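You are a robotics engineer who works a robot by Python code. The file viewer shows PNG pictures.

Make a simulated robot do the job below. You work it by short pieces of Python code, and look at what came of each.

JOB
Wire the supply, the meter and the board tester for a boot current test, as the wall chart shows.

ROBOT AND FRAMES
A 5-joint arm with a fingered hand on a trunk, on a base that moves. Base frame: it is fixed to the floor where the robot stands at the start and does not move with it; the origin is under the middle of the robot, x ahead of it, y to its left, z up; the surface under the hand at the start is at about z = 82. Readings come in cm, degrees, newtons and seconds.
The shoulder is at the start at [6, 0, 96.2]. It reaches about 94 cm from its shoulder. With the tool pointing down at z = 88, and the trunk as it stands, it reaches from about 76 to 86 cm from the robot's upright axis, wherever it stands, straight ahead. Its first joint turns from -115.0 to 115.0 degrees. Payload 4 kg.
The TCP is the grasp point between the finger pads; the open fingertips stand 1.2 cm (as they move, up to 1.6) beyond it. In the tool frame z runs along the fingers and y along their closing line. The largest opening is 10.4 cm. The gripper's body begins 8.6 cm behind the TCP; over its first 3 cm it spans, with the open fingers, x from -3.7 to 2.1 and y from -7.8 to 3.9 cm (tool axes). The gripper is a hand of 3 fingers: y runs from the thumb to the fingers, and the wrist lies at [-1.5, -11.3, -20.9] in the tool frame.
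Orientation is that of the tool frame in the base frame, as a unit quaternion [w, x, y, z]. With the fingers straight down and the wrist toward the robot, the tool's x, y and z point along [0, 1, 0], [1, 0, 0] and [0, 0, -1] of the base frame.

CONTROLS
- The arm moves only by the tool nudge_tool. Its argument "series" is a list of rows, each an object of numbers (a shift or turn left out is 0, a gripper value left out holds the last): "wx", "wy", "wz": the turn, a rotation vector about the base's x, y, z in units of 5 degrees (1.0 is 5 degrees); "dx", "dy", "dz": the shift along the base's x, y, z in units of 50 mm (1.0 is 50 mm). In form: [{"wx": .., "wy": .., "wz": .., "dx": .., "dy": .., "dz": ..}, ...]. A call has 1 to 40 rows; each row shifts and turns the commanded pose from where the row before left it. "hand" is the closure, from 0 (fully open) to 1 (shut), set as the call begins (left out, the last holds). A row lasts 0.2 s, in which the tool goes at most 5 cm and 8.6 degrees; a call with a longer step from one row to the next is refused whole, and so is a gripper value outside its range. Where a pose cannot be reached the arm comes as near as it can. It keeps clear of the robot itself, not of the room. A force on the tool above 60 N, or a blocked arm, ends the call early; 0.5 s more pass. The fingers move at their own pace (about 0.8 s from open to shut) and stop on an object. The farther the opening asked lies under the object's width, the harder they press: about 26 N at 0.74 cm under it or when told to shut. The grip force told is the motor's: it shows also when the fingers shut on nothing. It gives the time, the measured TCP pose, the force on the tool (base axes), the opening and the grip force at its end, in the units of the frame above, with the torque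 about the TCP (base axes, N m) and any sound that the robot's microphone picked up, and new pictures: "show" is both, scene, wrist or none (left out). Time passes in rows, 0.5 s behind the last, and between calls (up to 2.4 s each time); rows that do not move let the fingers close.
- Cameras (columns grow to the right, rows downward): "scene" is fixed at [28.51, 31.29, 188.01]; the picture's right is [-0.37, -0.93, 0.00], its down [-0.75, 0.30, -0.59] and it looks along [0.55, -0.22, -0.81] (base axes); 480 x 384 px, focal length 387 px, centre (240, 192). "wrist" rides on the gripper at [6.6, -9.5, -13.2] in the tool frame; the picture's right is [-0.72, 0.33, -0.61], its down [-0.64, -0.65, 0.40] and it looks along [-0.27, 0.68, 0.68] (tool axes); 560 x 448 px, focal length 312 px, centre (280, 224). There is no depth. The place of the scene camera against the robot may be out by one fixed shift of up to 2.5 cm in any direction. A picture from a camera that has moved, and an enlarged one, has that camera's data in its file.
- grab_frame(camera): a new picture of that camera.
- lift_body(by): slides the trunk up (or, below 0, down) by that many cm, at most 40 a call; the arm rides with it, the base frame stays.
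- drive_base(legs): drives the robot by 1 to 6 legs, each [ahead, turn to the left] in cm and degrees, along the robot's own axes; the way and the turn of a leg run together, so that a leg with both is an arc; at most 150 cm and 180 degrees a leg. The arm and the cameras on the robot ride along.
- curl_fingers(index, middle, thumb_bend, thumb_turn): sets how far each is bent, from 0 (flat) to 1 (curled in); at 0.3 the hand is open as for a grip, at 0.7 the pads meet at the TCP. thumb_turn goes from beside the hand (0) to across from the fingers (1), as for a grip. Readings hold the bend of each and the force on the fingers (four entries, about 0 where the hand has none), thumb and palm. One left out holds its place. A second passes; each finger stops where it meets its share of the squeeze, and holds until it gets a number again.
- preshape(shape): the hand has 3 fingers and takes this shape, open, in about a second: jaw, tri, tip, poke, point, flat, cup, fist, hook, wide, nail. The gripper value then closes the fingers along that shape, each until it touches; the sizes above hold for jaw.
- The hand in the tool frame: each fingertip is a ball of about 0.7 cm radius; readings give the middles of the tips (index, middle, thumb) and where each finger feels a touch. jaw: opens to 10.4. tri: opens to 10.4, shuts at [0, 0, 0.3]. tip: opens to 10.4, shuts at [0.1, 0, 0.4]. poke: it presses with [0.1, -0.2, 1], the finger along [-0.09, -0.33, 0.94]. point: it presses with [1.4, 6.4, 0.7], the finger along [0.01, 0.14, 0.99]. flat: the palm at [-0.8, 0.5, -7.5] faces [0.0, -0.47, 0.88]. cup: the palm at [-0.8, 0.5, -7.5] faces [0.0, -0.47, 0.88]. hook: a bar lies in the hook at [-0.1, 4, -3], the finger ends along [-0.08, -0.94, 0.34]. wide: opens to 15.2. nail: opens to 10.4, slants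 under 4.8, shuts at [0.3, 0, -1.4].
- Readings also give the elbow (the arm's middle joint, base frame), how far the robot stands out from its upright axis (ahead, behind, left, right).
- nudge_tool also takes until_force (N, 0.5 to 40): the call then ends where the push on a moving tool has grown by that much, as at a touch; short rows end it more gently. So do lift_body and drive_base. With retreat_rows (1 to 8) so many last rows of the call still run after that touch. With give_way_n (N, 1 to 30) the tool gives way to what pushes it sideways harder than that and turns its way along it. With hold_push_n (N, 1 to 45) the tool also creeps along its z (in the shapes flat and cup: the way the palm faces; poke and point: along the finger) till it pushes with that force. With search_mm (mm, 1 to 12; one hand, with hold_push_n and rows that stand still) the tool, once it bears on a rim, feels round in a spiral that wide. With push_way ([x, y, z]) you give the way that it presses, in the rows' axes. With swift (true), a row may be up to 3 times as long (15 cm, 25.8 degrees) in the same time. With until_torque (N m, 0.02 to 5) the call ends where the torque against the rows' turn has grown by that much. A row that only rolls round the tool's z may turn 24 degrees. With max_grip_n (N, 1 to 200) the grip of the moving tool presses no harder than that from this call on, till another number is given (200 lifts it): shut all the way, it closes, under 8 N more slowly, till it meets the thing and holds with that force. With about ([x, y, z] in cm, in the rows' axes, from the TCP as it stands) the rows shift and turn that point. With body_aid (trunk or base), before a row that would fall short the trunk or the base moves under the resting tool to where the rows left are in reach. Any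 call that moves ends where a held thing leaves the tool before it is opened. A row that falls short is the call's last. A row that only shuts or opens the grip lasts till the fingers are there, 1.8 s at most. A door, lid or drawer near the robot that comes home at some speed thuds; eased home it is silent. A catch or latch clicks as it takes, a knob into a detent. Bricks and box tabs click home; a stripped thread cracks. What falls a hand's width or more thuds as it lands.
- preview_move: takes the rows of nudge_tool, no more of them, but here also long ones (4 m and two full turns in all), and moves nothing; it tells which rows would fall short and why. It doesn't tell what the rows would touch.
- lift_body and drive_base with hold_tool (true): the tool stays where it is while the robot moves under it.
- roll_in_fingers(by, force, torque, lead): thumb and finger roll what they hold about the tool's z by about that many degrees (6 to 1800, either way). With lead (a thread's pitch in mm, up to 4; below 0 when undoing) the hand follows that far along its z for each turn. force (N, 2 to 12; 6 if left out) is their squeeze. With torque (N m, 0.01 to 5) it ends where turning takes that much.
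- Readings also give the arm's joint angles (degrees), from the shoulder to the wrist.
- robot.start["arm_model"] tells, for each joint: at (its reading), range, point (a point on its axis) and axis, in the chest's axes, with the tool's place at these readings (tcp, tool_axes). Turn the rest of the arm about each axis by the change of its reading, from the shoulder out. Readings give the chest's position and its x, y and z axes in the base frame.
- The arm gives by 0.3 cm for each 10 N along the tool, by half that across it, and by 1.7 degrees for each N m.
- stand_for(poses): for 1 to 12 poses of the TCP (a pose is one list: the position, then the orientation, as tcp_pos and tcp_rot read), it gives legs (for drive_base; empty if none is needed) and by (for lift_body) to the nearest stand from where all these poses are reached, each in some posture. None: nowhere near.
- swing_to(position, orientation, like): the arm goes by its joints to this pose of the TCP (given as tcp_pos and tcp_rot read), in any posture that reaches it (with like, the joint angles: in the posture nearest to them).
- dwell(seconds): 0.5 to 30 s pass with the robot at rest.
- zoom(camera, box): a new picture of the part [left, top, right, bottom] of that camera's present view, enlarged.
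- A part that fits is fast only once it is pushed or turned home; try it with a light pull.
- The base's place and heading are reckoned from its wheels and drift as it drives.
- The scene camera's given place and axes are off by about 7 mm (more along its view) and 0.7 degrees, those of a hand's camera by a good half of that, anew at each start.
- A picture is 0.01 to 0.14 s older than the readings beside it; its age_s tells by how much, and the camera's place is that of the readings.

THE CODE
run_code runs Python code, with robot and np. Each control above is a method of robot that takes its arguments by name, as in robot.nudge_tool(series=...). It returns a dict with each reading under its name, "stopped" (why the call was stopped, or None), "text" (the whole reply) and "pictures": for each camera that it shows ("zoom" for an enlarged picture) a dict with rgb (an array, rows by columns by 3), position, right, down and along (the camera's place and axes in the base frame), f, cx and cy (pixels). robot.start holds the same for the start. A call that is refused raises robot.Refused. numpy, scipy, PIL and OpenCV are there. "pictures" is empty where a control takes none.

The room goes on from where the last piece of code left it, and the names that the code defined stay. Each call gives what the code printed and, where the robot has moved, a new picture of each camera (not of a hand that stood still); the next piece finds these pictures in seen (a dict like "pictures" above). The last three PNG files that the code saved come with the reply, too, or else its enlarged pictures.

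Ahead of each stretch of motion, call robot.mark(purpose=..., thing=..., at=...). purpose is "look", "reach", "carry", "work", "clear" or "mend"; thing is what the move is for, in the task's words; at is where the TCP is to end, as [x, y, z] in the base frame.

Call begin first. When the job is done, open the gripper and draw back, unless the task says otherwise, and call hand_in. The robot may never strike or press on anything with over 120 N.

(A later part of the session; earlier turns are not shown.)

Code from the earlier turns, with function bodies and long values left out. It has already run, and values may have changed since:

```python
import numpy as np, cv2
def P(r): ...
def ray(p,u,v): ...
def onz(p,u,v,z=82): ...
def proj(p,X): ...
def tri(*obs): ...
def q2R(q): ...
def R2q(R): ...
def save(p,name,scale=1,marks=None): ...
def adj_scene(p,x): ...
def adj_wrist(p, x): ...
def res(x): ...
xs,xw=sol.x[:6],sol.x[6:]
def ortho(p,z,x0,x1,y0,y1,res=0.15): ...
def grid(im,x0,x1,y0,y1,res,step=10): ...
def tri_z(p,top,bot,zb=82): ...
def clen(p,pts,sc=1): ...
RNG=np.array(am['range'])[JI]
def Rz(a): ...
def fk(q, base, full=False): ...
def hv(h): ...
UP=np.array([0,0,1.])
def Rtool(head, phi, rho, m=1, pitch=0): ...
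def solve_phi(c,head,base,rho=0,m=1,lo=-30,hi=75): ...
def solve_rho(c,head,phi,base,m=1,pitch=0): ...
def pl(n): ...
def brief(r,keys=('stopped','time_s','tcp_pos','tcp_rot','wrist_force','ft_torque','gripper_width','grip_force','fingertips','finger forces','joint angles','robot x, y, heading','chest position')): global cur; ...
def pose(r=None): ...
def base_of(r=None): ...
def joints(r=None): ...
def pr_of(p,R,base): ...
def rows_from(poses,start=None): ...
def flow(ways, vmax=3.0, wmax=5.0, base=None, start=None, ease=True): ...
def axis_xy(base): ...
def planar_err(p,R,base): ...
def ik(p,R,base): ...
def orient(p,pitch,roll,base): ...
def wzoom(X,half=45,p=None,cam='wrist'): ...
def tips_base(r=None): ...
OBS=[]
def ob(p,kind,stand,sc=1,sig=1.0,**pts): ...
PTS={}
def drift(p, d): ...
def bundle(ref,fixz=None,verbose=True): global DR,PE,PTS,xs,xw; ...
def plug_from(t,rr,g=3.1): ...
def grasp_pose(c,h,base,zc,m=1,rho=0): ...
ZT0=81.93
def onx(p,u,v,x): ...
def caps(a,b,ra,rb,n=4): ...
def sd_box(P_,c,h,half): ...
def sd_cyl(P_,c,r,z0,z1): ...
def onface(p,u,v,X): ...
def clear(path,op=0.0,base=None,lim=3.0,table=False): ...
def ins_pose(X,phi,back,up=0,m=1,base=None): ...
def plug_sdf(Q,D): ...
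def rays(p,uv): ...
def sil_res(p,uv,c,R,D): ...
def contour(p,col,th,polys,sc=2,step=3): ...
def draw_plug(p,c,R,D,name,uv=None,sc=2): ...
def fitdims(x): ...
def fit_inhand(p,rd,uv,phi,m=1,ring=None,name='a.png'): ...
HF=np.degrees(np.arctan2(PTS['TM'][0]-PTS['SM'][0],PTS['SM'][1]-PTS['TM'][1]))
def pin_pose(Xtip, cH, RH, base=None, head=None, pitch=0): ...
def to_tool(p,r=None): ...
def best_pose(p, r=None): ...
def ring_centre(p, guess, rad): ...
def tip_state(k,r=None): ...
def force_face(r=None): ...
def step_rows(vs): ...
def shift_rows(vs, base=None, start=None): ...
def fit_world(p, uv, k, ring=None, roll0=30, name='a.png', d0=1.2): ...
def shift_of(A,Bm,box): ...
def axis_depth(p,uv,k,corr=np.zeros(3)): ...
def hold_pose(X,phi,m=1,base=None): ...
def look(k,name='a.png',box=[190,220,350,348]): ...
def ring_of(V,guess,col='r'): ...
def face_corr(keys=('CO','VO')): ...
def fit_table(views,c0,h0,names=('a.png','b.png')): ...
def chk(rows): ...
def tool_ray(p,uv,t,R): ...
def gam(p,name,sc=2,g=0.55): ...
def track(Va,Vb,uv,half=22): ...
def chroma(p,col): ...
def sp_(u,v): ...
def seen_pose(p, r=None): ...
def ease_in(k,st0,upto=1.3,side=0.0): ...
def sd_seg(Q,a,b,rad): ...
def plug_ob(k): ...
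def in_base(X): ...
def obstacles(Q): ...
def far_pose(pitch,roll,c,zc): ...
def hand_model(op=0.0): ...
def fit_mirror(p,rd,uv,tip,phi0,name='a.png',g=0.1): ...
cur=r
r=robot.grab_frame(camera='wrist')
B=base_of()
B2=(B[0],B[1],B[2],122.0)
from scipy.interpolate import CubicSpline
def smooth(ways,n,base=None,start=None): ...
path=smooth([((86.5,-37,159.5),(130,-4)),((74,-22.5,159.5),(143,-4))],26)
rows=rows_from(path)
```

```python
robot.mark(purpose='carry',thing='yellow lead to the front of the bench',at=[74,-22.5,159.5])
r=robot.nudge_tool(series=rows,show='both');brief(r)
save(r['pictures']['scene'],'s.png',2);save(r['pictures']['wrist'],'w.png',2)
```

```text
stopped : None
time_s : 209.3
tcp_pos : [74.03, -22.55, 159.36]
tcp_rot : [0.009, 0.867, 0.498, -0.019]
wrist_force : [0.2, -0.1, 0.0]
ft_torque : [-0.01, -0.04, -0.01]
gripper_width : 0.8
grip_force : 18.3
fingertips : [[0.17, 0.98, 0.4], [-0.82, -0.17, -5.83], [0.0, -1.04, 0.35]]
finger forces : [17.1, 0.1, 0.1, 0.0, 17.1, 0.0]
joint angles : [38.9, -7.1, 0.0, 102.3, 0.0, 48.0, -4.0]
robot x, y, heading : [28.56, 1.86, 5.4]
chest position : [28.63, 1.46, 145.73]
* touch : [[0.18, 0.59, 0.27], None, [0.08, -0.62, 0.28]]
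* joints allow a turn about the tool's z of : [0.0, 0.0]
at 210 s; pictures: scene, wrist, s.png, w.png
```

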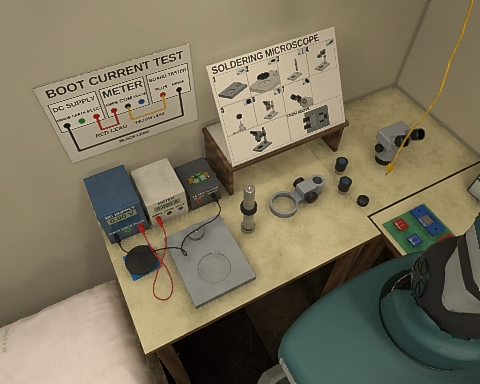

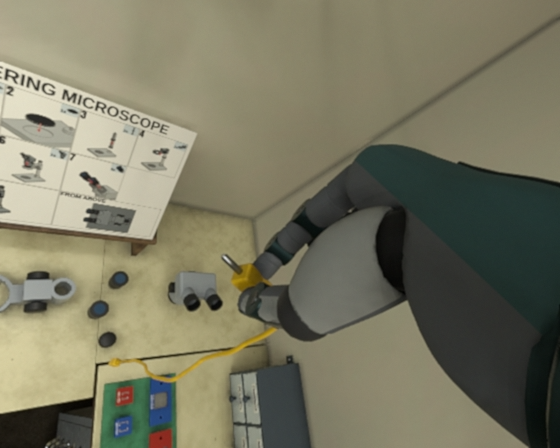

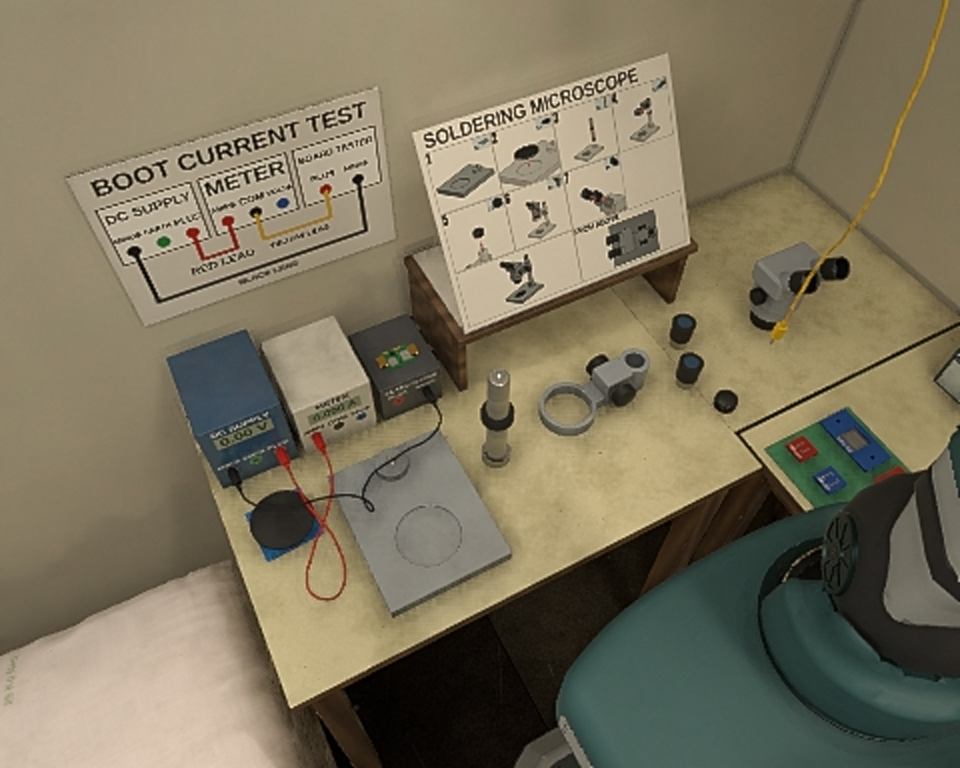

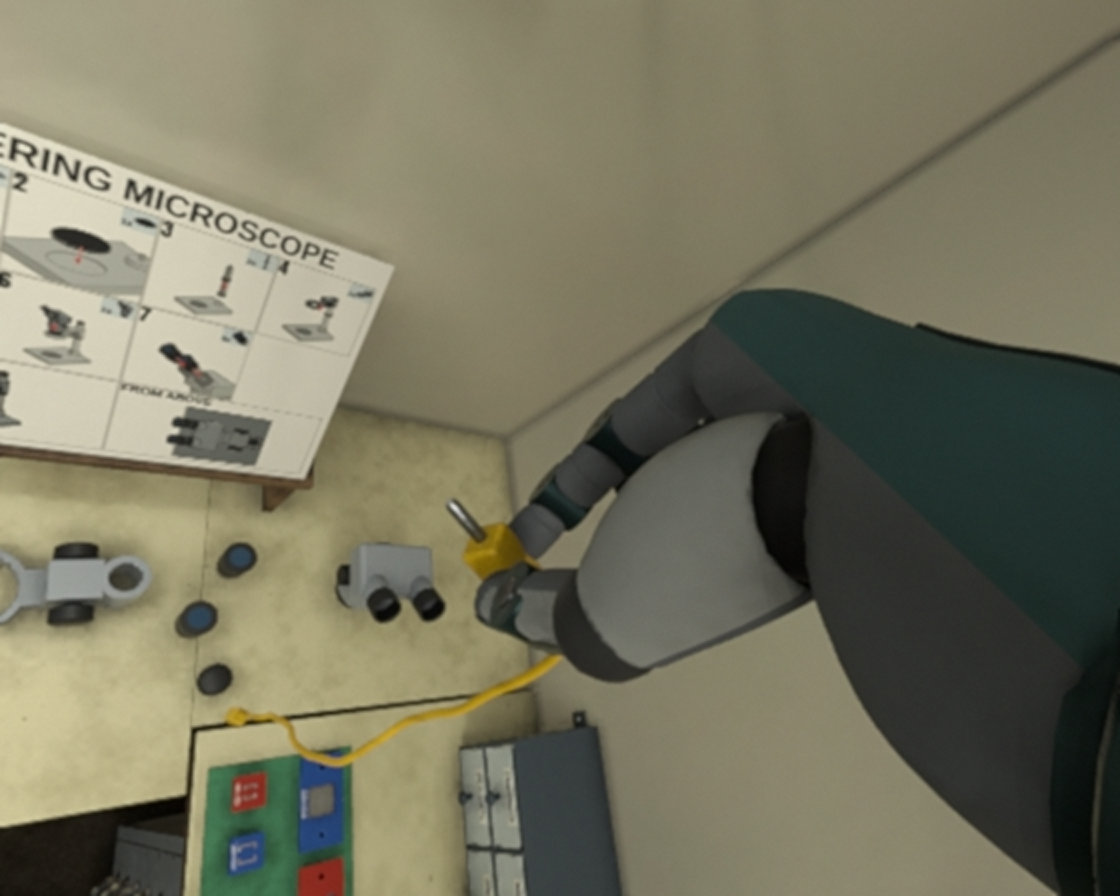

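```python
ps=r['pictures']['scene'];pw=r['pictures']['wrist']
zs=robot.zoom(camera='scene',box=[360,140,420,188])['pictures']['zoom'];save(zs,'zs.png',1)
zw=robot.zoom(camera='wrist',box=[90,330,170,394])['pictures']['zoom'];save(zw,'zw.png',1)
print(zs['rgb'].shape,zw['rgb'].shape)
```

```text
(384, 480, 3) (448, 560, 3)
at 212 s; pictures: zs.png, zw.png
```

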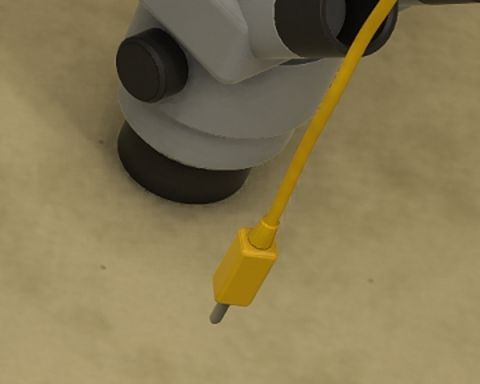

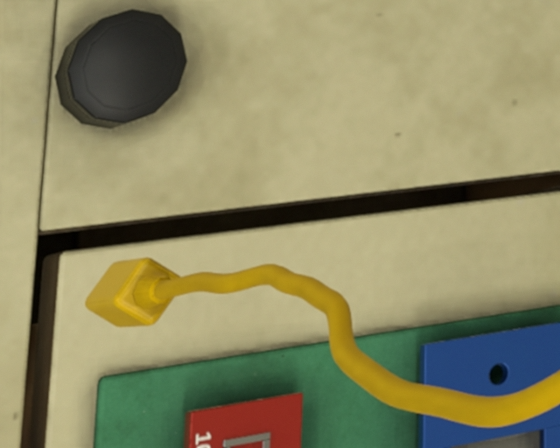

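```python
print(xs,xw)
X,e=tri((adj_scene(zs,xs),246,268),(adj_wrist(zw,xw),130,291));print(X,e)
```

```text
[-0.04  1.31 -0.63  0.03  0.28 -0.3 ] [ 0.48  0.08  0.12 -0.07  0.09  0.14]
[ 71.89 -27.51 109.12] [0.01 0.01]
at 212 s; pictures: none, as the robot has not moved
```

```python
robot.mark(purpose='carry',thing='yellow lead down onto the bench',at=[74,-22.5,136.5])
r=robot.lift_body(by=-22.8);brief(r)
```

```text
stopped : None
time_s : 215.6
tcp_pos : [74.1, -22.49, 136.59]
tcp_rot : [0.008, 0.867, 0.498, -0.019]
wrist_force : [-0.1, 0.6, -1.4]
ft_torque : [0.0, -0.01, 0.01]
gripper_width : 0.8
grip_force : 18.2
fingertips : [[0.17, 0.98, 0.4], [-0.82, -0.17, -5.83], [0.11, -1.03, 0.3]]
finger forces : [16.1, 0.0, 0.0, 0.1, 16.1, 0.1]
joint angles : [38.9, -7.1, 0.0, 102.4, 0.0, 47.8, -4.0]
robot x, y, heading : [28.56, 1.86, 5.4]
chest position : [28.67, 1.54, 123.06]
* touch : [[0.14, 0.64, 0.39], None, [0.07, -0.61, 0.28]]
at 216 s; pictures: scene, wrist
```

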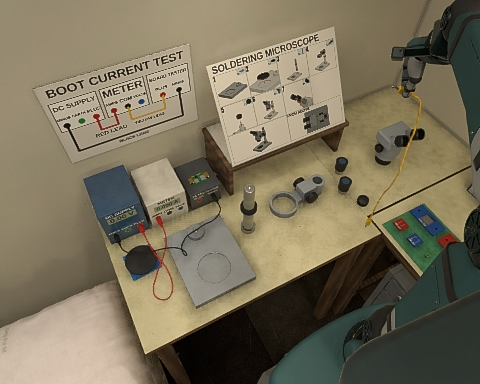

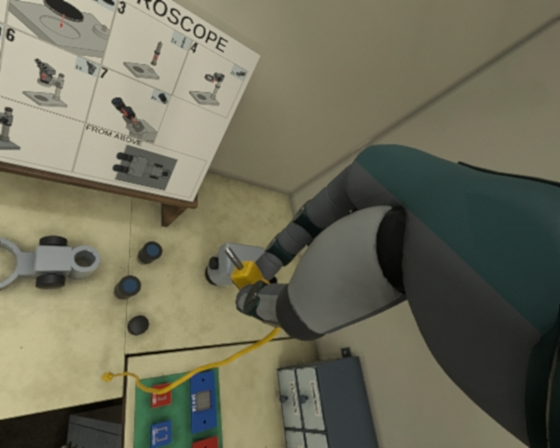

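```python
zs=P(robot.zoom(camera='scene',box=[340,196,400,244]));save(zs,'zs.png',1)
zw=P(robot.zoom(camera='wrist',box=[70,345,150,409]));save(zw,'zw.png',1)
V=P(robot.zoom(camera='wrist',box=[170,220,330,348]));save(V,'v.png',2)
```

```text
at 217 s; pictures: zs.png, zw.png, v.png
```

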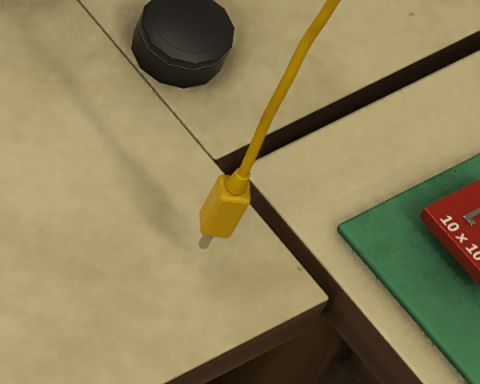

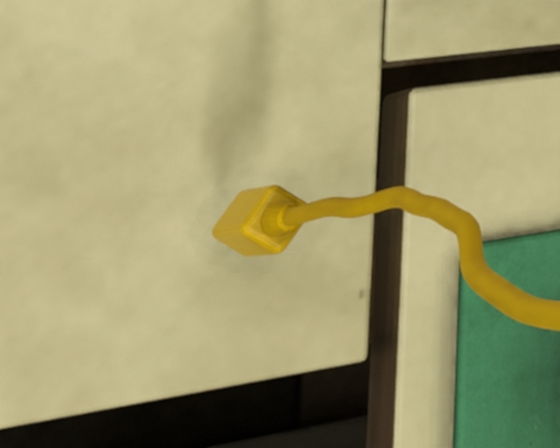

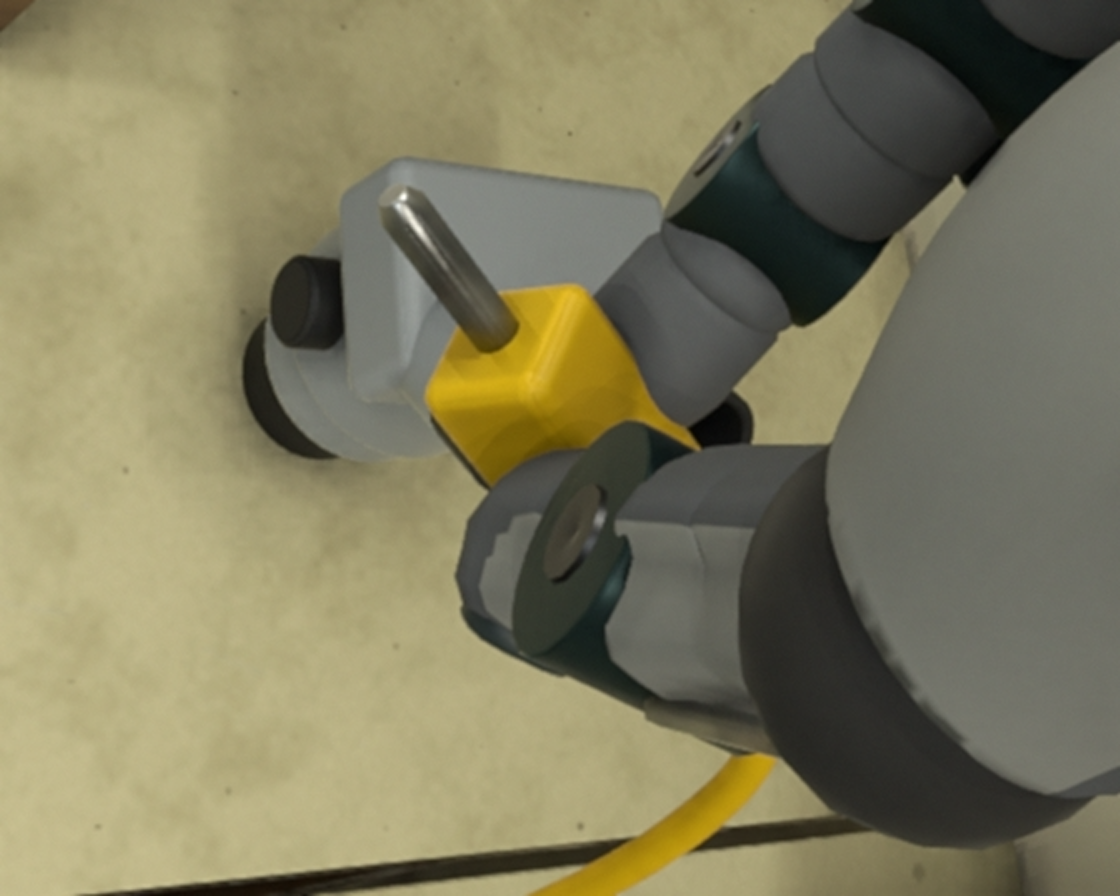

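```python
X,e=tri((adj_scene(zs,xs),225,208),(adj_wrist(zw,xw),258,221));print(X,e)
print('bench corner',onz(adj_wrist(zw,xw),366,360,ZT0),onz(adj_wrist(zw,xw),0,428,ZT0),onz(adj_wrist(zw,xw),382,65,ZT0))
uv=contour(V,'y',0.55,[(415,370,490,492),(415,335,455,400),(515,275,660,400)])
cH,RH=fit_mirror(V,cur,uv,np.array([402,200])/2,-14)
# plate: where is it in the present frame
ps=adj_scene(seen['scene'],xs);pw=adj_wrist(seen['wrist'],xw)
print([onz(ps,u/2,v/2,84.2).round(1) for u,v in((393,610),(511,551),(441,431),(428,536))])
print('knob',tri((adj_scene(zs,xs),184,33),(pw,138,324)))
```

```text
[ 71.28 -27.55  86.09] [0.03 0.03]
bench corner [ 68.   -31.66  81.93] [ 67.26 -23.7   81.93] [ 75.07 -31.05  81.93]
centre [ 0.21 -0.    0.95] roll,pitch,yaw [ 2.8  -5.47 -3.67] +- [0.03 0.05 0.07 2.64 1.49 1.26] axis [ 0.94  0.07 -0.33] phi -19.4 pinch along [0.01 0.03 0.52] rms 0.47
[array([67.2, 29.4, 84.2]), array([69. , 11.1, 84.2]), array([91.8, 13.2, 84.2]), array([75.7, 21.2, 84.2])]
knob (array([ 80.48, -32.52,  82.92]), array([0.04, 0.04]))
at 217 s; pictures: a.png
```

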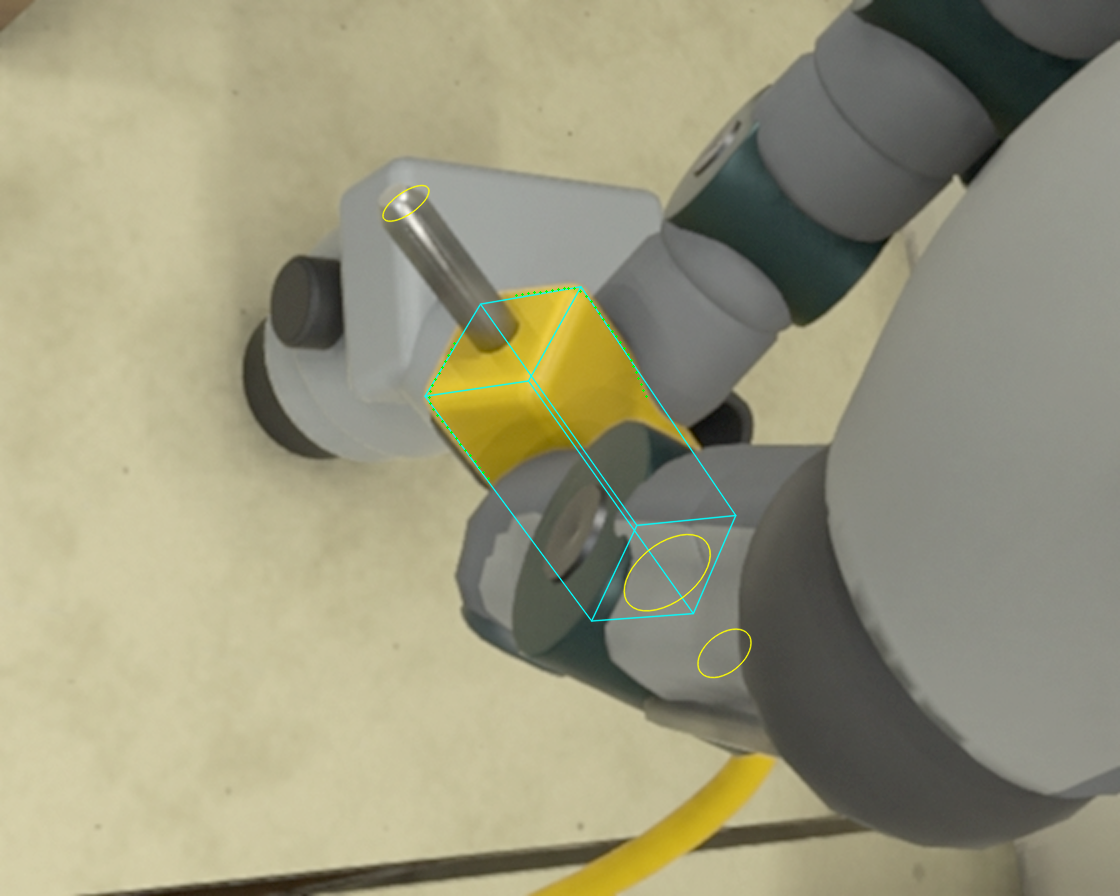

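```python
B=base_of()
cS=np.array([75.7,21.0]);hS=91
pS,RS,phiS=grasp_pose(cS,hS,B,84.2+0.85,m=-1);print(pS,phiS,ik(pS,RS,B))
pH,RH_,_=grasp_pose(cS-hv(hS)[:2]*2.6,hS,B,84.2+3.6,m=-1)
prH=pr_of(pH,RH_,B);print(pH,prH)
path=flow([((75.8,-19.6,133.8),(143,-3)),((75.3,-2,112),(141,10)),((75.6,14.5,92),(prH[0]+0.5,prH[1]-3)),(pH,RH_)],vmax=2.4)
rows=rows_from(path);chk(rows);print(clear(path,lim=6,table=True))
for p,R in path[::5]+path[-1:]: print(p.round(1),ik(p,R,B)[0].round(1),(R@RH[:,0]).round(2))
print(robot.preview_move(series=rows)['text'])
```

```text
[75.76 20.86 85.53] 15.796506936465148 (array([-15.4 ,  52.43, 129.05, -41.26,  25.18]), 0.002)
[75.81 18.29 88.29] (np.float64(141.02029250517546), np.float64(21.4090788821371))
32 rows, max step 2.46 1.55
{'post': (3.5, 'palm', 24), 'plate': (2.8, 'thumb', 31), 'bench': (5.1, 'thumb', 31)}
[ 74.7 -21.7 135.9] [ 37.8  -6.8 103.4  46.6  -3.8] [0.53 0.8  0.29]
[ 75.8 -16.5 130.3] [ 31.6  -8.8 114.5  37.   -1.3] [0.46 0.83 0.32]
[ 75.5  -9.8 122. ] [ 24.1  -9.5 129.7  21.6   4. ] [0.4  0.84 0.37]
[ 75.3  -2.4 112.4] [ 14.7  -2.1 141.2   1.9   9.8] [0.32 0.85 0.43]
[ 75.4   5.1 103.1] [  4.5  14.3 144.3 -17.5  13.6] [0.21 0.86 0.47]
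[75.5 11.9 94.9] [ -4.6  32.2 140.3 -31.   16.9] [0.11 0.86 0.5 ]
[75.8 17.4 89.1] [-11.5  44.8 133.8 -37.4  20.7] [0.06 0.85 0.53]
[75.8 18.3 88.3] [-12.5  46.5 132.6 -38.1  21.4] [0.05 0.84 0.54]
every row is in reach
fingertips at the last pose, as now bent (base frame): [[76.6, 18.6, 87.9], [75.5, 16.2, 93.7], [74.5, 18.4, 87.9]]
at 217 s; pictures: scene, wrist
```

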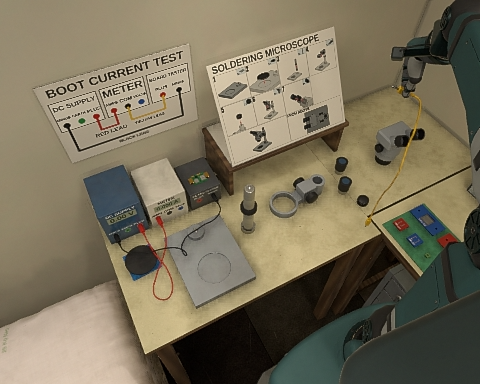

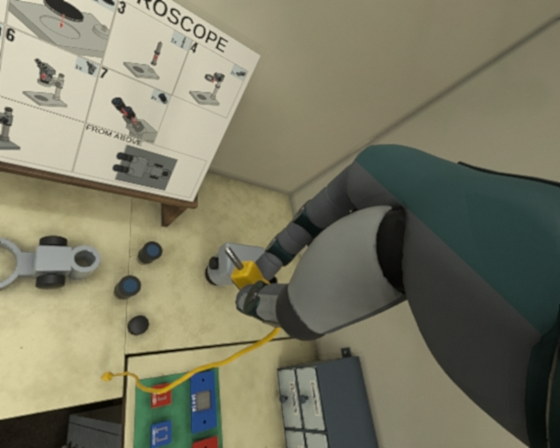

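```python
hS=87
pH,RH_,_=grasp_pose(cS-hv(hS)[:2]*2.6,hS,B,84.2+3.6,m=-1);prH=pr_of(pH,RH_,B)
path=flow([((75.8,-19.6,133.8),(143,-3)),((75.3,-2,112),(141,11)),((75.4,14.5,92),(prH[0]+0.5,prH[1]-3.5)),(pH,RH_)],vmax=2.4)
rows=rows_from(path);chk(rows);print(clear(path,lim=6,table=True))
robot.mark(purpose='carry',thing='yellow lead: lay the cord along the bench, plug to the plate',at=pH.round(1).tolist())
r=robot.nudge_tool(series=rows,show='both');brief(r)
save(r['pictures']['scene'],'s.png',2);save(r['pictures']['wrist'],'w.png',2)
V=P(robot.zoom(camera='wrist',box=[170,220,330,348]));save(V,'v.png',2)
```

```text
32 rows, max step 2.46 1.39
{'post': (3.7, 'palm', 24), 'plate': (2.8, 'thumb', 31), 'bench': (5.1, 'thumb', 31)}
stopped : None
time_s : 224.0
tcp_pos : [75.48, 18.42, 88.28]
tcp_rot : [-0.1, 0.717, 0.682, 0.104]
wrist_force : [-0.3, 0.2, 0.2]
ft_torque : [-0.02, 0.03, 0.04]
gripper_width : 0.8
grip_force : 18.0
fingertips : [[0.17, 0.98, 0.4], [-0.82, -0.17, -5.83], [0.18, -1.12, 0.33]]
finger forces : [15.9, 0.0, 0.1, 0.1, 15.8, 0.1]
joint angles : [-12.5, 47.1, 0.0, 133.6, 0.0, -40.8, 26.4]
robot x, y, heading : [28.56, 1.86, 5.4]
chest position : [28.67, 1.56, 123.06]
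* touch : [[0.2, 0.56, 0.41], None, [0.21, -0.6, 0.36]]
* joints allow a turn about the tool's z of : [0.0, 0.0]
at 224 s; pictures: scene, wrist, s.png, w.png, v.png
```

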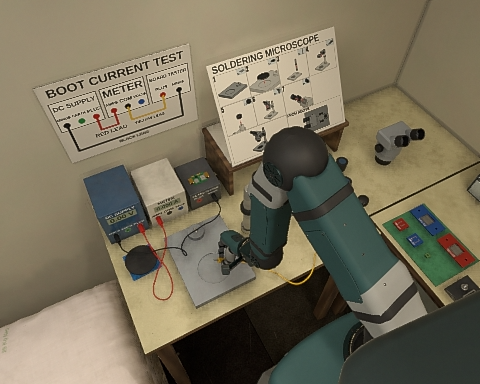

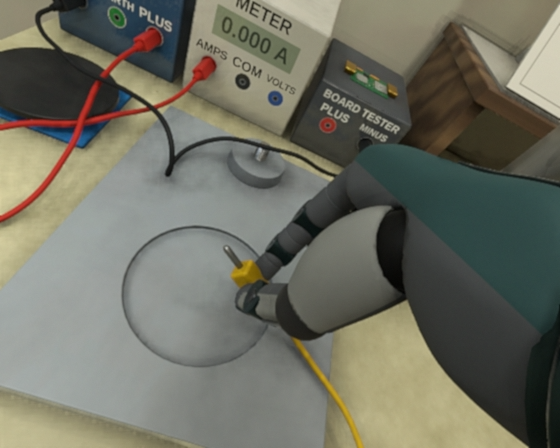

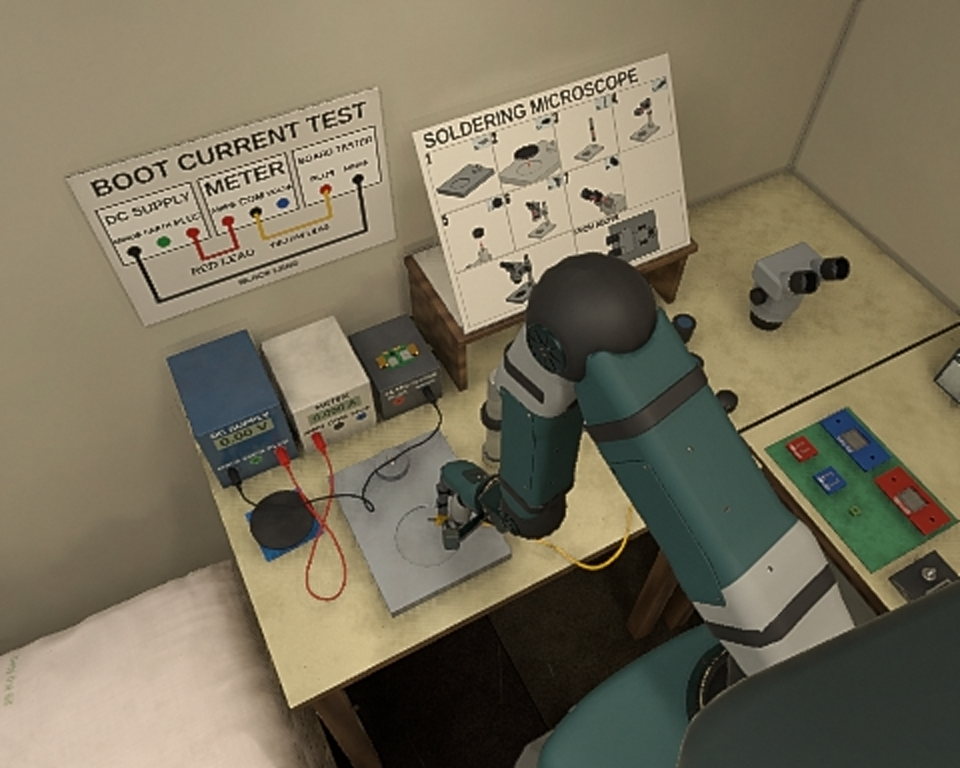

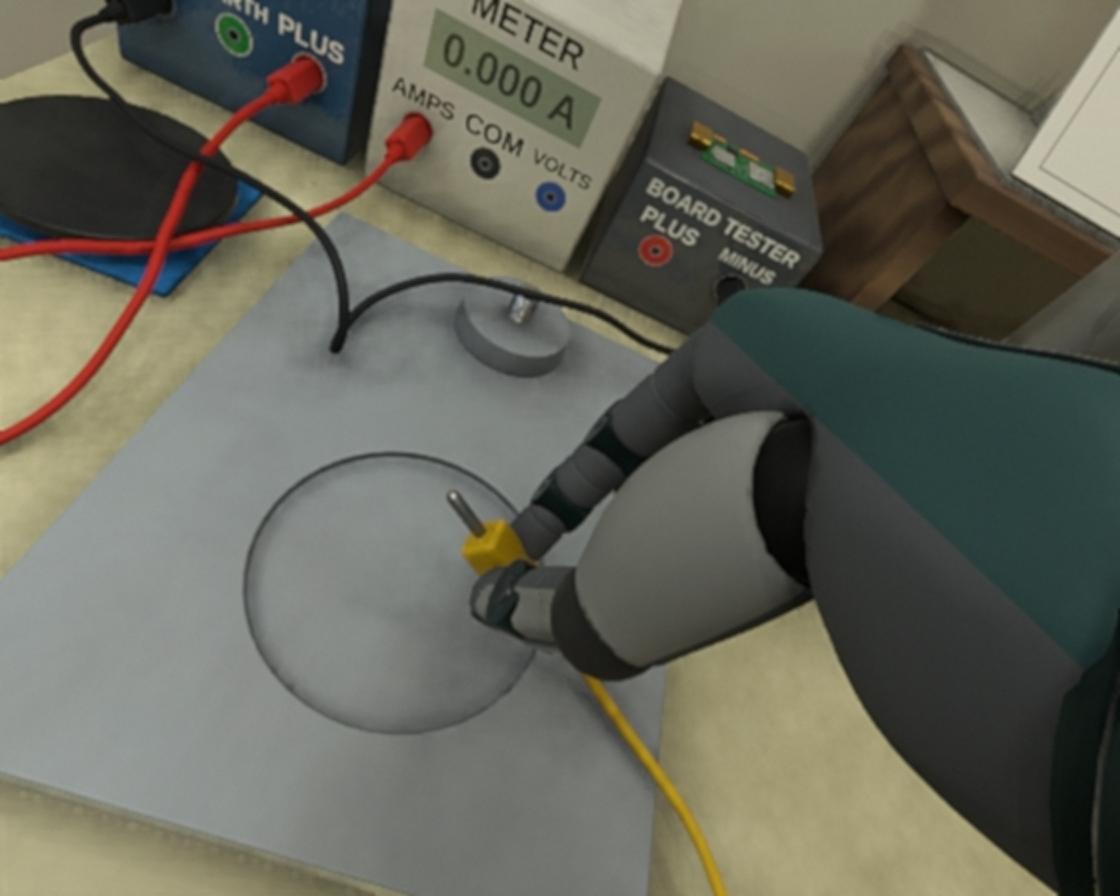

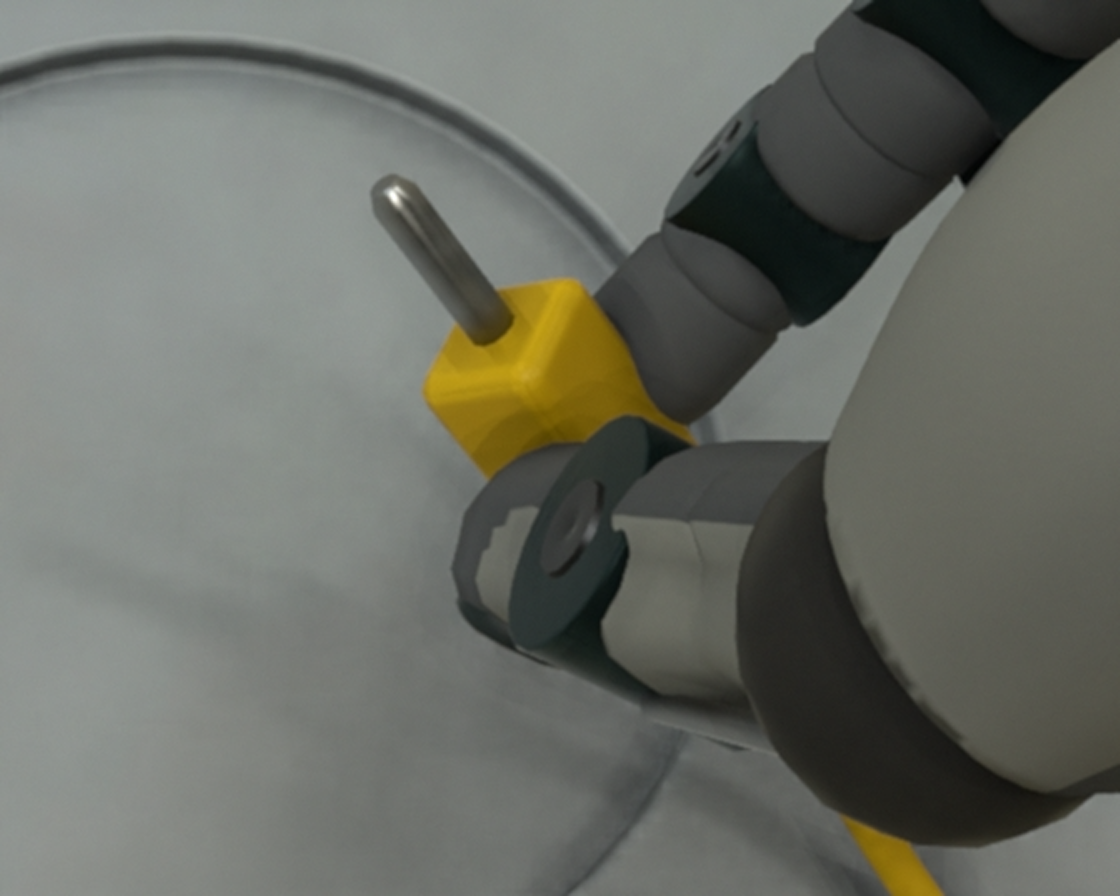

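```python
W30=seen['wrist']
Z1=P(robot.zoom(camera='wrist',box=[215,55,345,159]));save(Z1,'z1.png',2)
Z2=P(robot.zoom(camera='wrist',box=[80,0,160,64]));save(Z2,'z2.png',1)
zs=P(robot.zoom(camera='scene',box=[240,220,340,300]));save(zs,'zs.png',2)
for k in ('CO','VO','TP'): print(k,proj(adj_wrist(Z1,xw),PTS[k])*2)
print('EA',proj(adj_wrist(Z2,xw),PTS['EA']))
print({(o[0],o[4],o[5]) for o in OBS if o[0] in('CO','VO','TP','EA','pole')});print(PTS.keys())
```

```text
CO [242.87 238.08]
VO [526.1  382.84]
TP [980.13 616.93]
EA [258.54 126.68]
{('CO', 'w', 0), ('TP', 'w', 1), ('VO', 's', 0), ('CO', 'w', 1), ('pole', 'w', 1), ('TP', 'w', 0), ('pole', 'w', 0), ('VO', 'w', 1), ('EA', 's', 0), ('EA', 'w', 1), ('TP', 's', 0), ('EA', 'w', 0), ('CO', 's', 0), ('pole', 's', 0), ('VO', 'w', 0)}
dict_keys(['r1t', 'r2t', 'b1t', 'b2t', 'r1r', 'r2r', 'b1r', 'b2r', 'k1', 'SP', 'AM', 'CO', 'VO', 'TP', 'TM', 'SM', 'EA', 'pole', 'pTL', 'dot'])
at 224 s; pictures: z1.png, z2.png, zs.png
```

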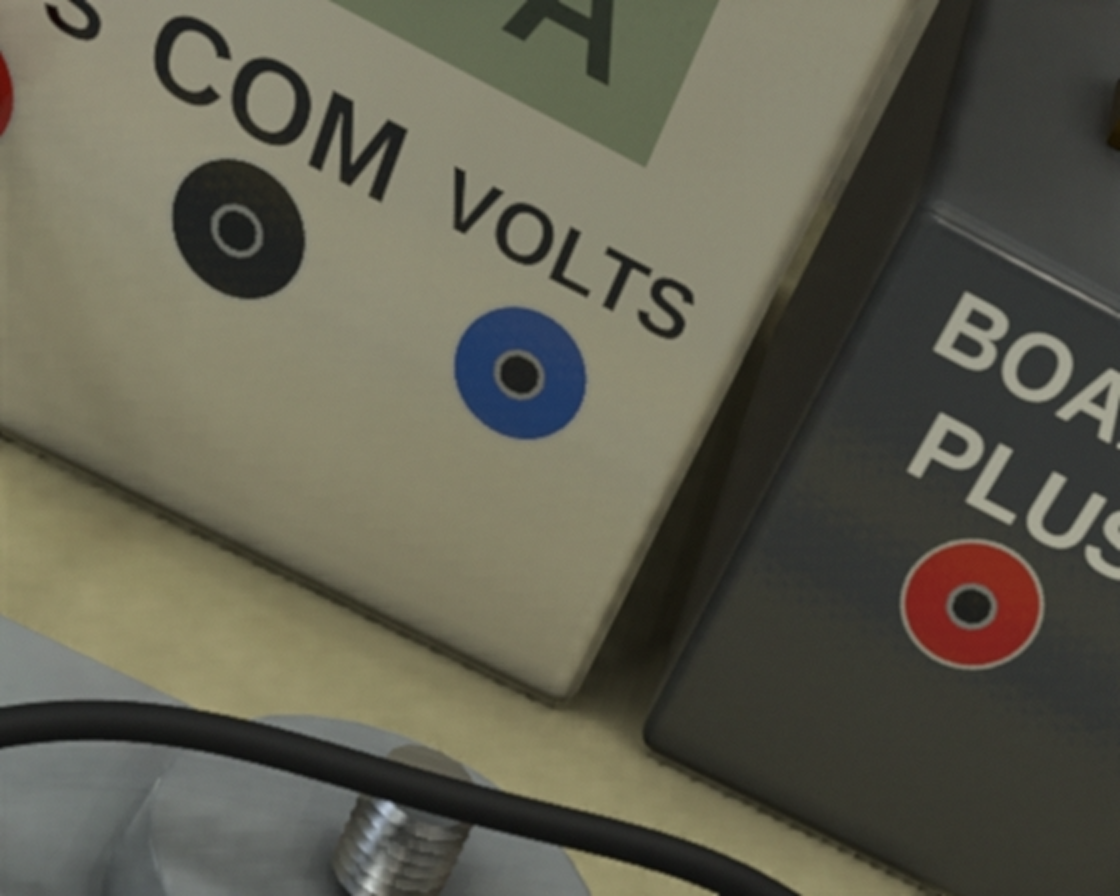

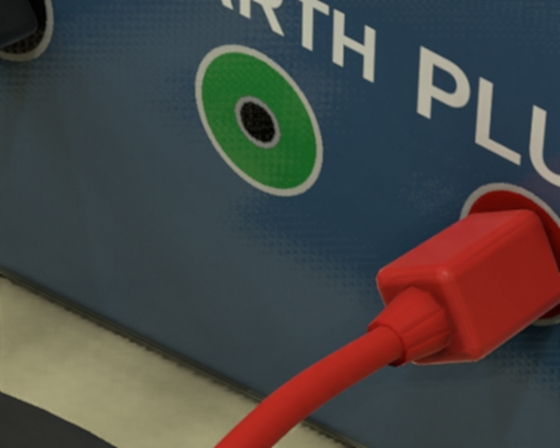

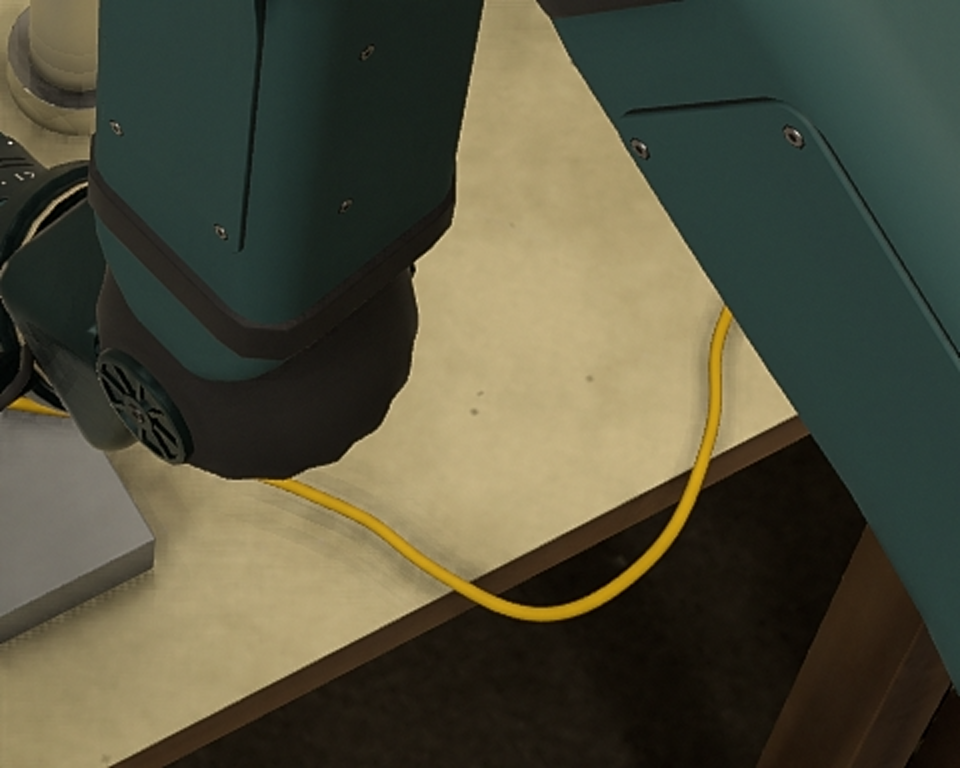

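```python
ob(Z1,'w',3,2,1.0,CO=(237,230),VO=(519.5,374),TP=(971.5,606));ob(Z2,'w',3,1,1.5,EA=(257.5,122.5))
B=base_of()
def gp(back,z): return grasp_pose(cS-hv(hS)[:2]*back,hS,B,84.2+z,m=-1)[:2]
path=[gp(b,z) for b,z in [(2.4,3.15),(2.15,2.6),(1.9,2.2),(1.6,1.95),(1.3,1.75),(1.0,1.55),(0.7,1.35),(0.45,1.2),(0.2,1.05),(0.0,0.92),(-0.1,0.8)]]
rows=rows_from(path,(pH,RH_));chk(rows)
robot.mark(purpose='carry',thing='yellow plug: lay it flat on the plate in the pinch',at=path[-1][0].round(1).tolist())
r=robot.nudge_tool(series=rows,hand=1,max_grip_n=4,until_force=4,show='both');brief(r)
V=P(robot.zoom(camera='wrist',box=[170,220,330,348]));save(V,'v.png',2)
```

```text
11 rows, max step 0.6 0.31
stopped : None
time_s : 226.9
tcp_pos : [75.44, 20.95, 85.46]
tcp_rot : [-0.116, 0.714, 0.679, 0.122]
wrist_force : [0.5, 0.9, 0.1]
ft_torque : [-0.02, -0.02, -0.02]
gripper_width : 0.87
grip_force : 4.1
fingertips : [[0.14, 1.07, 0.42], [-0.76, -0.3, -5.58], [0.09, -1.19, 0.34]]
finger forces : [3.0, 0.1, 0.0, 0.1, 3.0, 0.0]
joint angles : [-15.4, 53.4, 0.0, 129.7, 0.0, -44.3, 30.3]
robot x, y, heading : [28.56, 1.86, 5.4]
chest position : [28.67, 1.57, 123.06]
* touch : [[0.07, 0.55, 0.45], None, [0.12, -0.56, 0.29]]
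* joints allow a turn about the tool's z of : [0.0, 0.0]
at 227 s; pictures: scene, wrist, v.png
```

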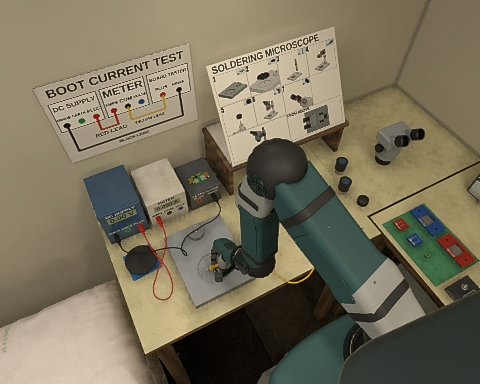

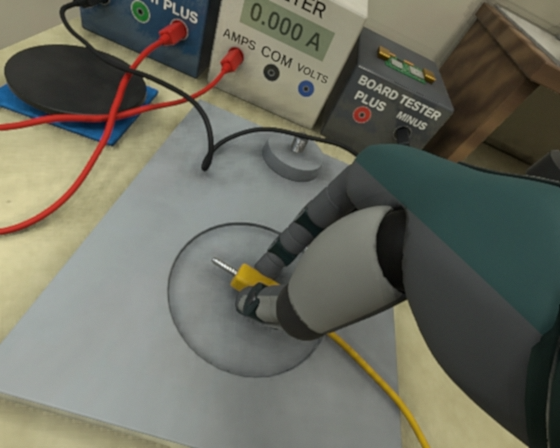

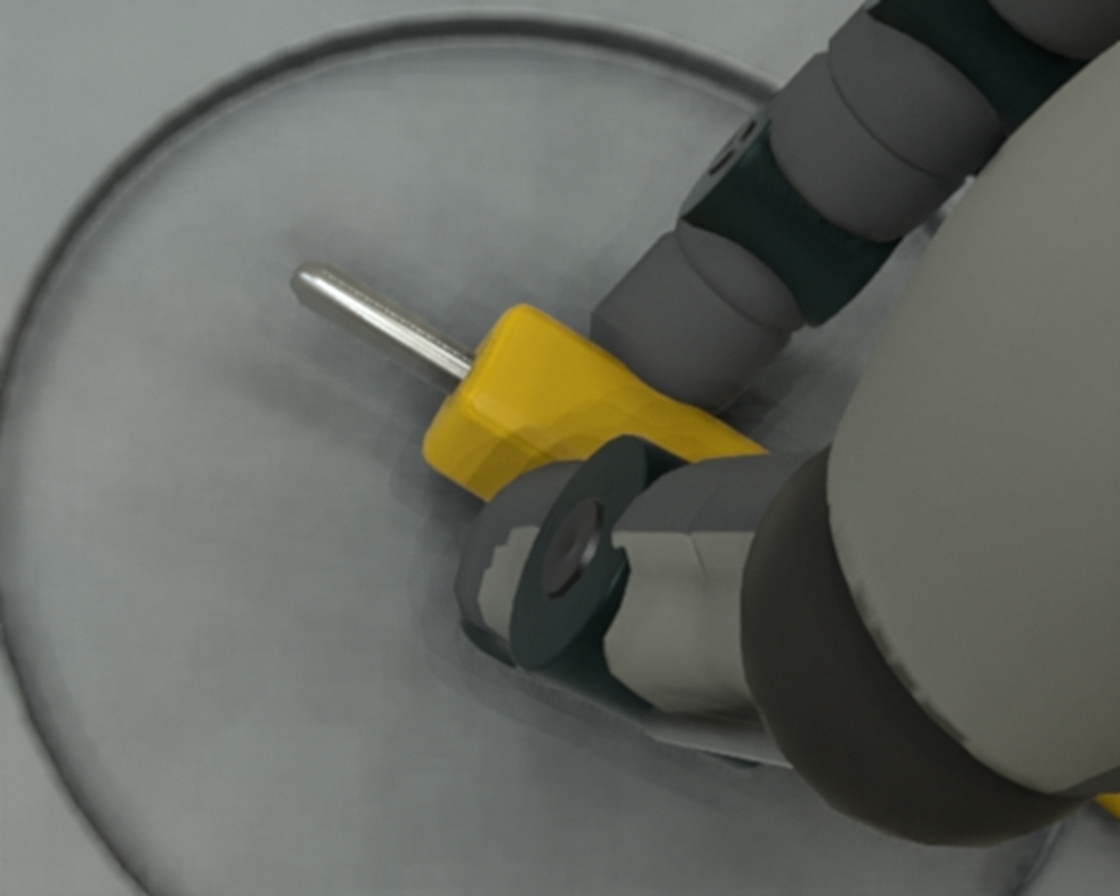

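```python
uv=contour(V,'y',0.55,[(415,400,490,505),(470,295,610,360),(715,400,770,452)])
cH,RH=fit_mirror(V,cur,uv,np.array([310,283])/2,15)
t,R=pose();print('world centre',t+R@cH,'axis',R@RH[:,0],'side',R@RH[:,1])
Z1=P(robot.zoom(camera='wrist',box=[250,45,380,149]))
w_=adj_wrist(Z1,xw)
for k in('CO','VO','TP'):
    g=proj(w_,PTS[k]);rad=0.27*Z1['f']/np.linalg.norm(PTS[k]-w_['position']);c=ring_centre(Z1,g,rad);print(k,g,c,onface(w_,*c,PTS[k])-PTS[k])
```

```text
centre [ 0.02 -0.03  0.77] roll,pitch,yaw [-2.32  1.59 -2.92] +- [0.03 0.06 0.08 2.82 2.31 1.67] axis [0.96 0.05 0.28] phi 16.5 pinch along [-0.06 -0.01  0.31] rms 0.55
world centre [75.43 21.23 84.74] axis [0.1  0.99 0.05] side [-0.99  0.1  -0.04]
CO [ 89.17 128.6 ] [ 91.96 119.72] [-0.    0.    0.22]
VO [238.34 198.15] [241.21 189.02] [-0.    0.02  0.23]
TP [479.49 311.52] [482.49 301.58] [-0.01  0.07  0.25]
at 227 s; pictures: a.png
```

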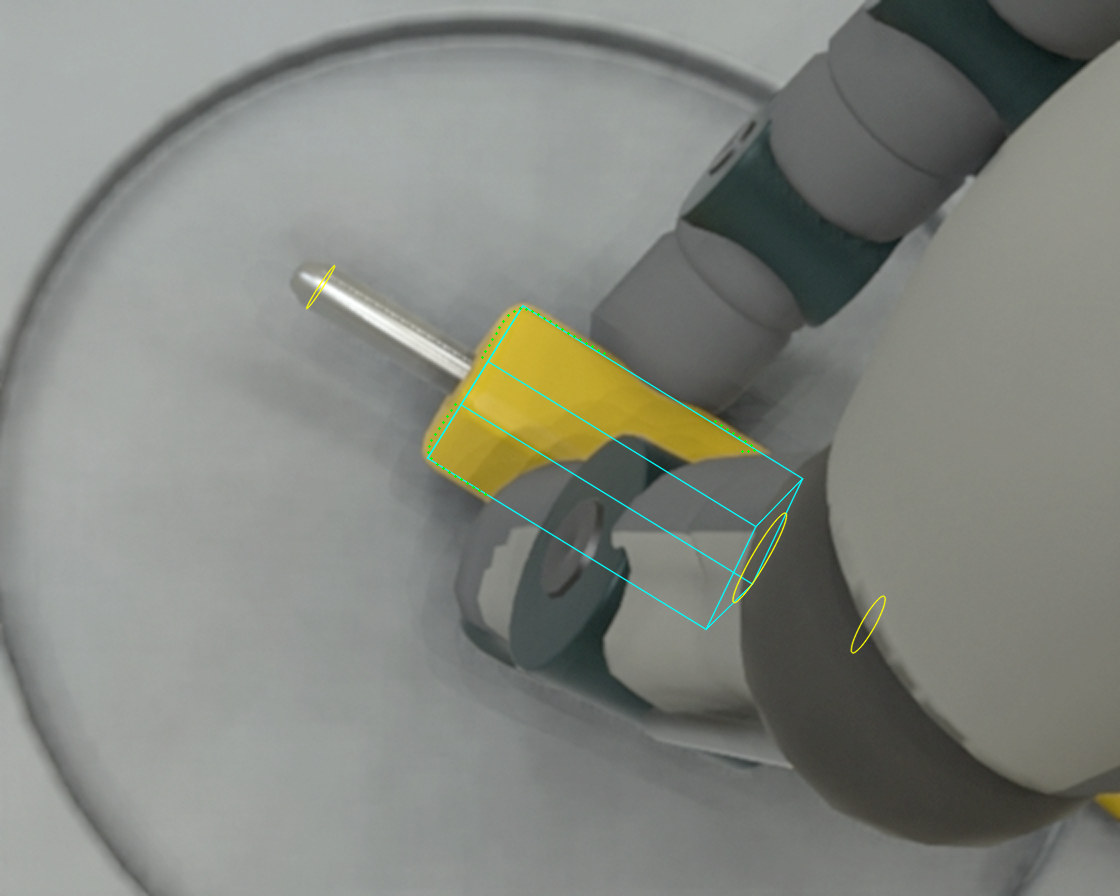

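```python
n=hv(HF);l=np.cross(UP,n)
for d in (-3,-1.5,0,1.0,1.6,2.6):
    pp=pin_pose(PTS['CO']+d*n,cH,RH);print(d,pp[0].round(2),ik(*pp,B),clear([pp],table=True))
print('rho',np.degrees(np.arcsin(-pp[1][2,1])))
```

```text
-3 [91.42 26.79 86.53] (array([-15.59,  59.94,  88.82,  15.71, 113.93]), 0.002) {'plate': (-0.1, 'middle', 0), 'plugAM': (2.1, 'thumb', 0), 'bench': (2.9, 'index', 0)}
-1.5 [92.92 26.93 86.53] (array([-15.2 ,  61.5 ,  85.01,  17.99, 113.53]), 0.002) {'plate': (0.2, 'middle', 0), 'plugAM': (2.1, 'thumb', 0), 'bench': (2.9, 'index', 0)}
0 [94.41 27.08 86.54] (array([-14.84,  63.18,  81.02,  20.33, 113.15]), 0.002) {'meter': (2.2, 'index', 0), 'plate': (1.2, 'middle', 0), 'plugAM': (1.8, 'thumb', 0), 'bench': (2.9, 'index', 0)}
1.0 [95.41 27.17 86.54] (array([-14.6 ,  64.37,  78.23,  21.95, 112.91]), 0.002) {'meter': (1.2, 'index', 0), 'tester': (2.2, 'palm', 0), 'plate': (2.1, 'middle', 0), 'plugAM': (1.7, 'thumb', 0), 'bench': (2.9, 'index', 0)}
1.6 [96.   27.23 86.54] (array([-14.47,  65.12,  76.5 ,  22.94, 112.77]), 0.002) {'meter': (0.6, 'index', 0), 'tester': (1.6, 'palm', 0), 'plate': (2.6, 'middle', 0), 'plugAM': (1.7, 'thumb', 0), 'bench': (2.9, 'index', 0)}
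2.6 [97.   27.32 86.54] (array([-14.24,  66.42,  73.52,  24.64, 112.54]), 0.002) {'meter': (-0.4, 'index', 0), 'tester': (0.6, 'palm', 0), 'plugAM': (1.7, 'thumb', 0), 'bench': (2.9, 'index', 0)}
rho 41.416664369762806
at 227 s; pictures: none, as the robot has not moved
```

```python
robot.mark(purpose='reach',thing='yellow plug: seat the pinch and squeeze',at=[75.45,20.9,85.2])
rows=step_rows([(0,-0.04,-0.1)]*3)
r=robot.nudge_tool(series=rows,until_force=5);brief(r,('stopped','tcp_pos','wrist_force'))
r=robot.nudge_tool(series=step_rows([(0,0,0)]*2),hand=1,max_grip_n=200,show='both');brief(r)
V=P(robot.zoom(camera='wrist',box=[170,220,330,348]));save(V,'v.png',2)
```

```text
stopped : None
tcp_pos : [75.64, 20.91, 85.16]
wrist_force : [0.9, -0.3, 0.6]
* touch : [[0.08, 0.52, 0.43], None, [0.12, -0.63, 0.27]]
* joints allow a turn about the tool's z of : [0.0, 0.0]
stopped : None
time_s : 228.9
tcp_pos : [75.65, 20.91, 85.15]
tcp_rot : [-0.115, 0.715, 0.679, 0.122]
wrist_force : [-0.2, 0.6, 0.7]
ft_torque : [0.0, 0.02, 0.02]
gripper_width : 0.74
grip_force : 26.0
fingertips : [[0.1, 0.85, 0.29], [-0.82, -0.26, -5.75], [-0.06, -0.97, 0.23]]
finger forces : [22.9, 0.0, 0.0, 0.1, 22.9, 0.1]
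joint angles : [-15.2, 53.9, 0.0, 129.5, 0.0, -44.5, 30.2]
robot x, y, heading : [28.56, 1.86, 5.4]
chest position : [28.67, 1.56, 123.06]
* mean force : [0.17, 0.18, -0.16]
* touch : [[0.13, 0.59, 0.3], None, [-0.08, -0.63, 0.34]]
* joints allow a turn about the tool's z of : [0.0, 0.0]
at 229 s; pictures: scene, wrist, v.png
```

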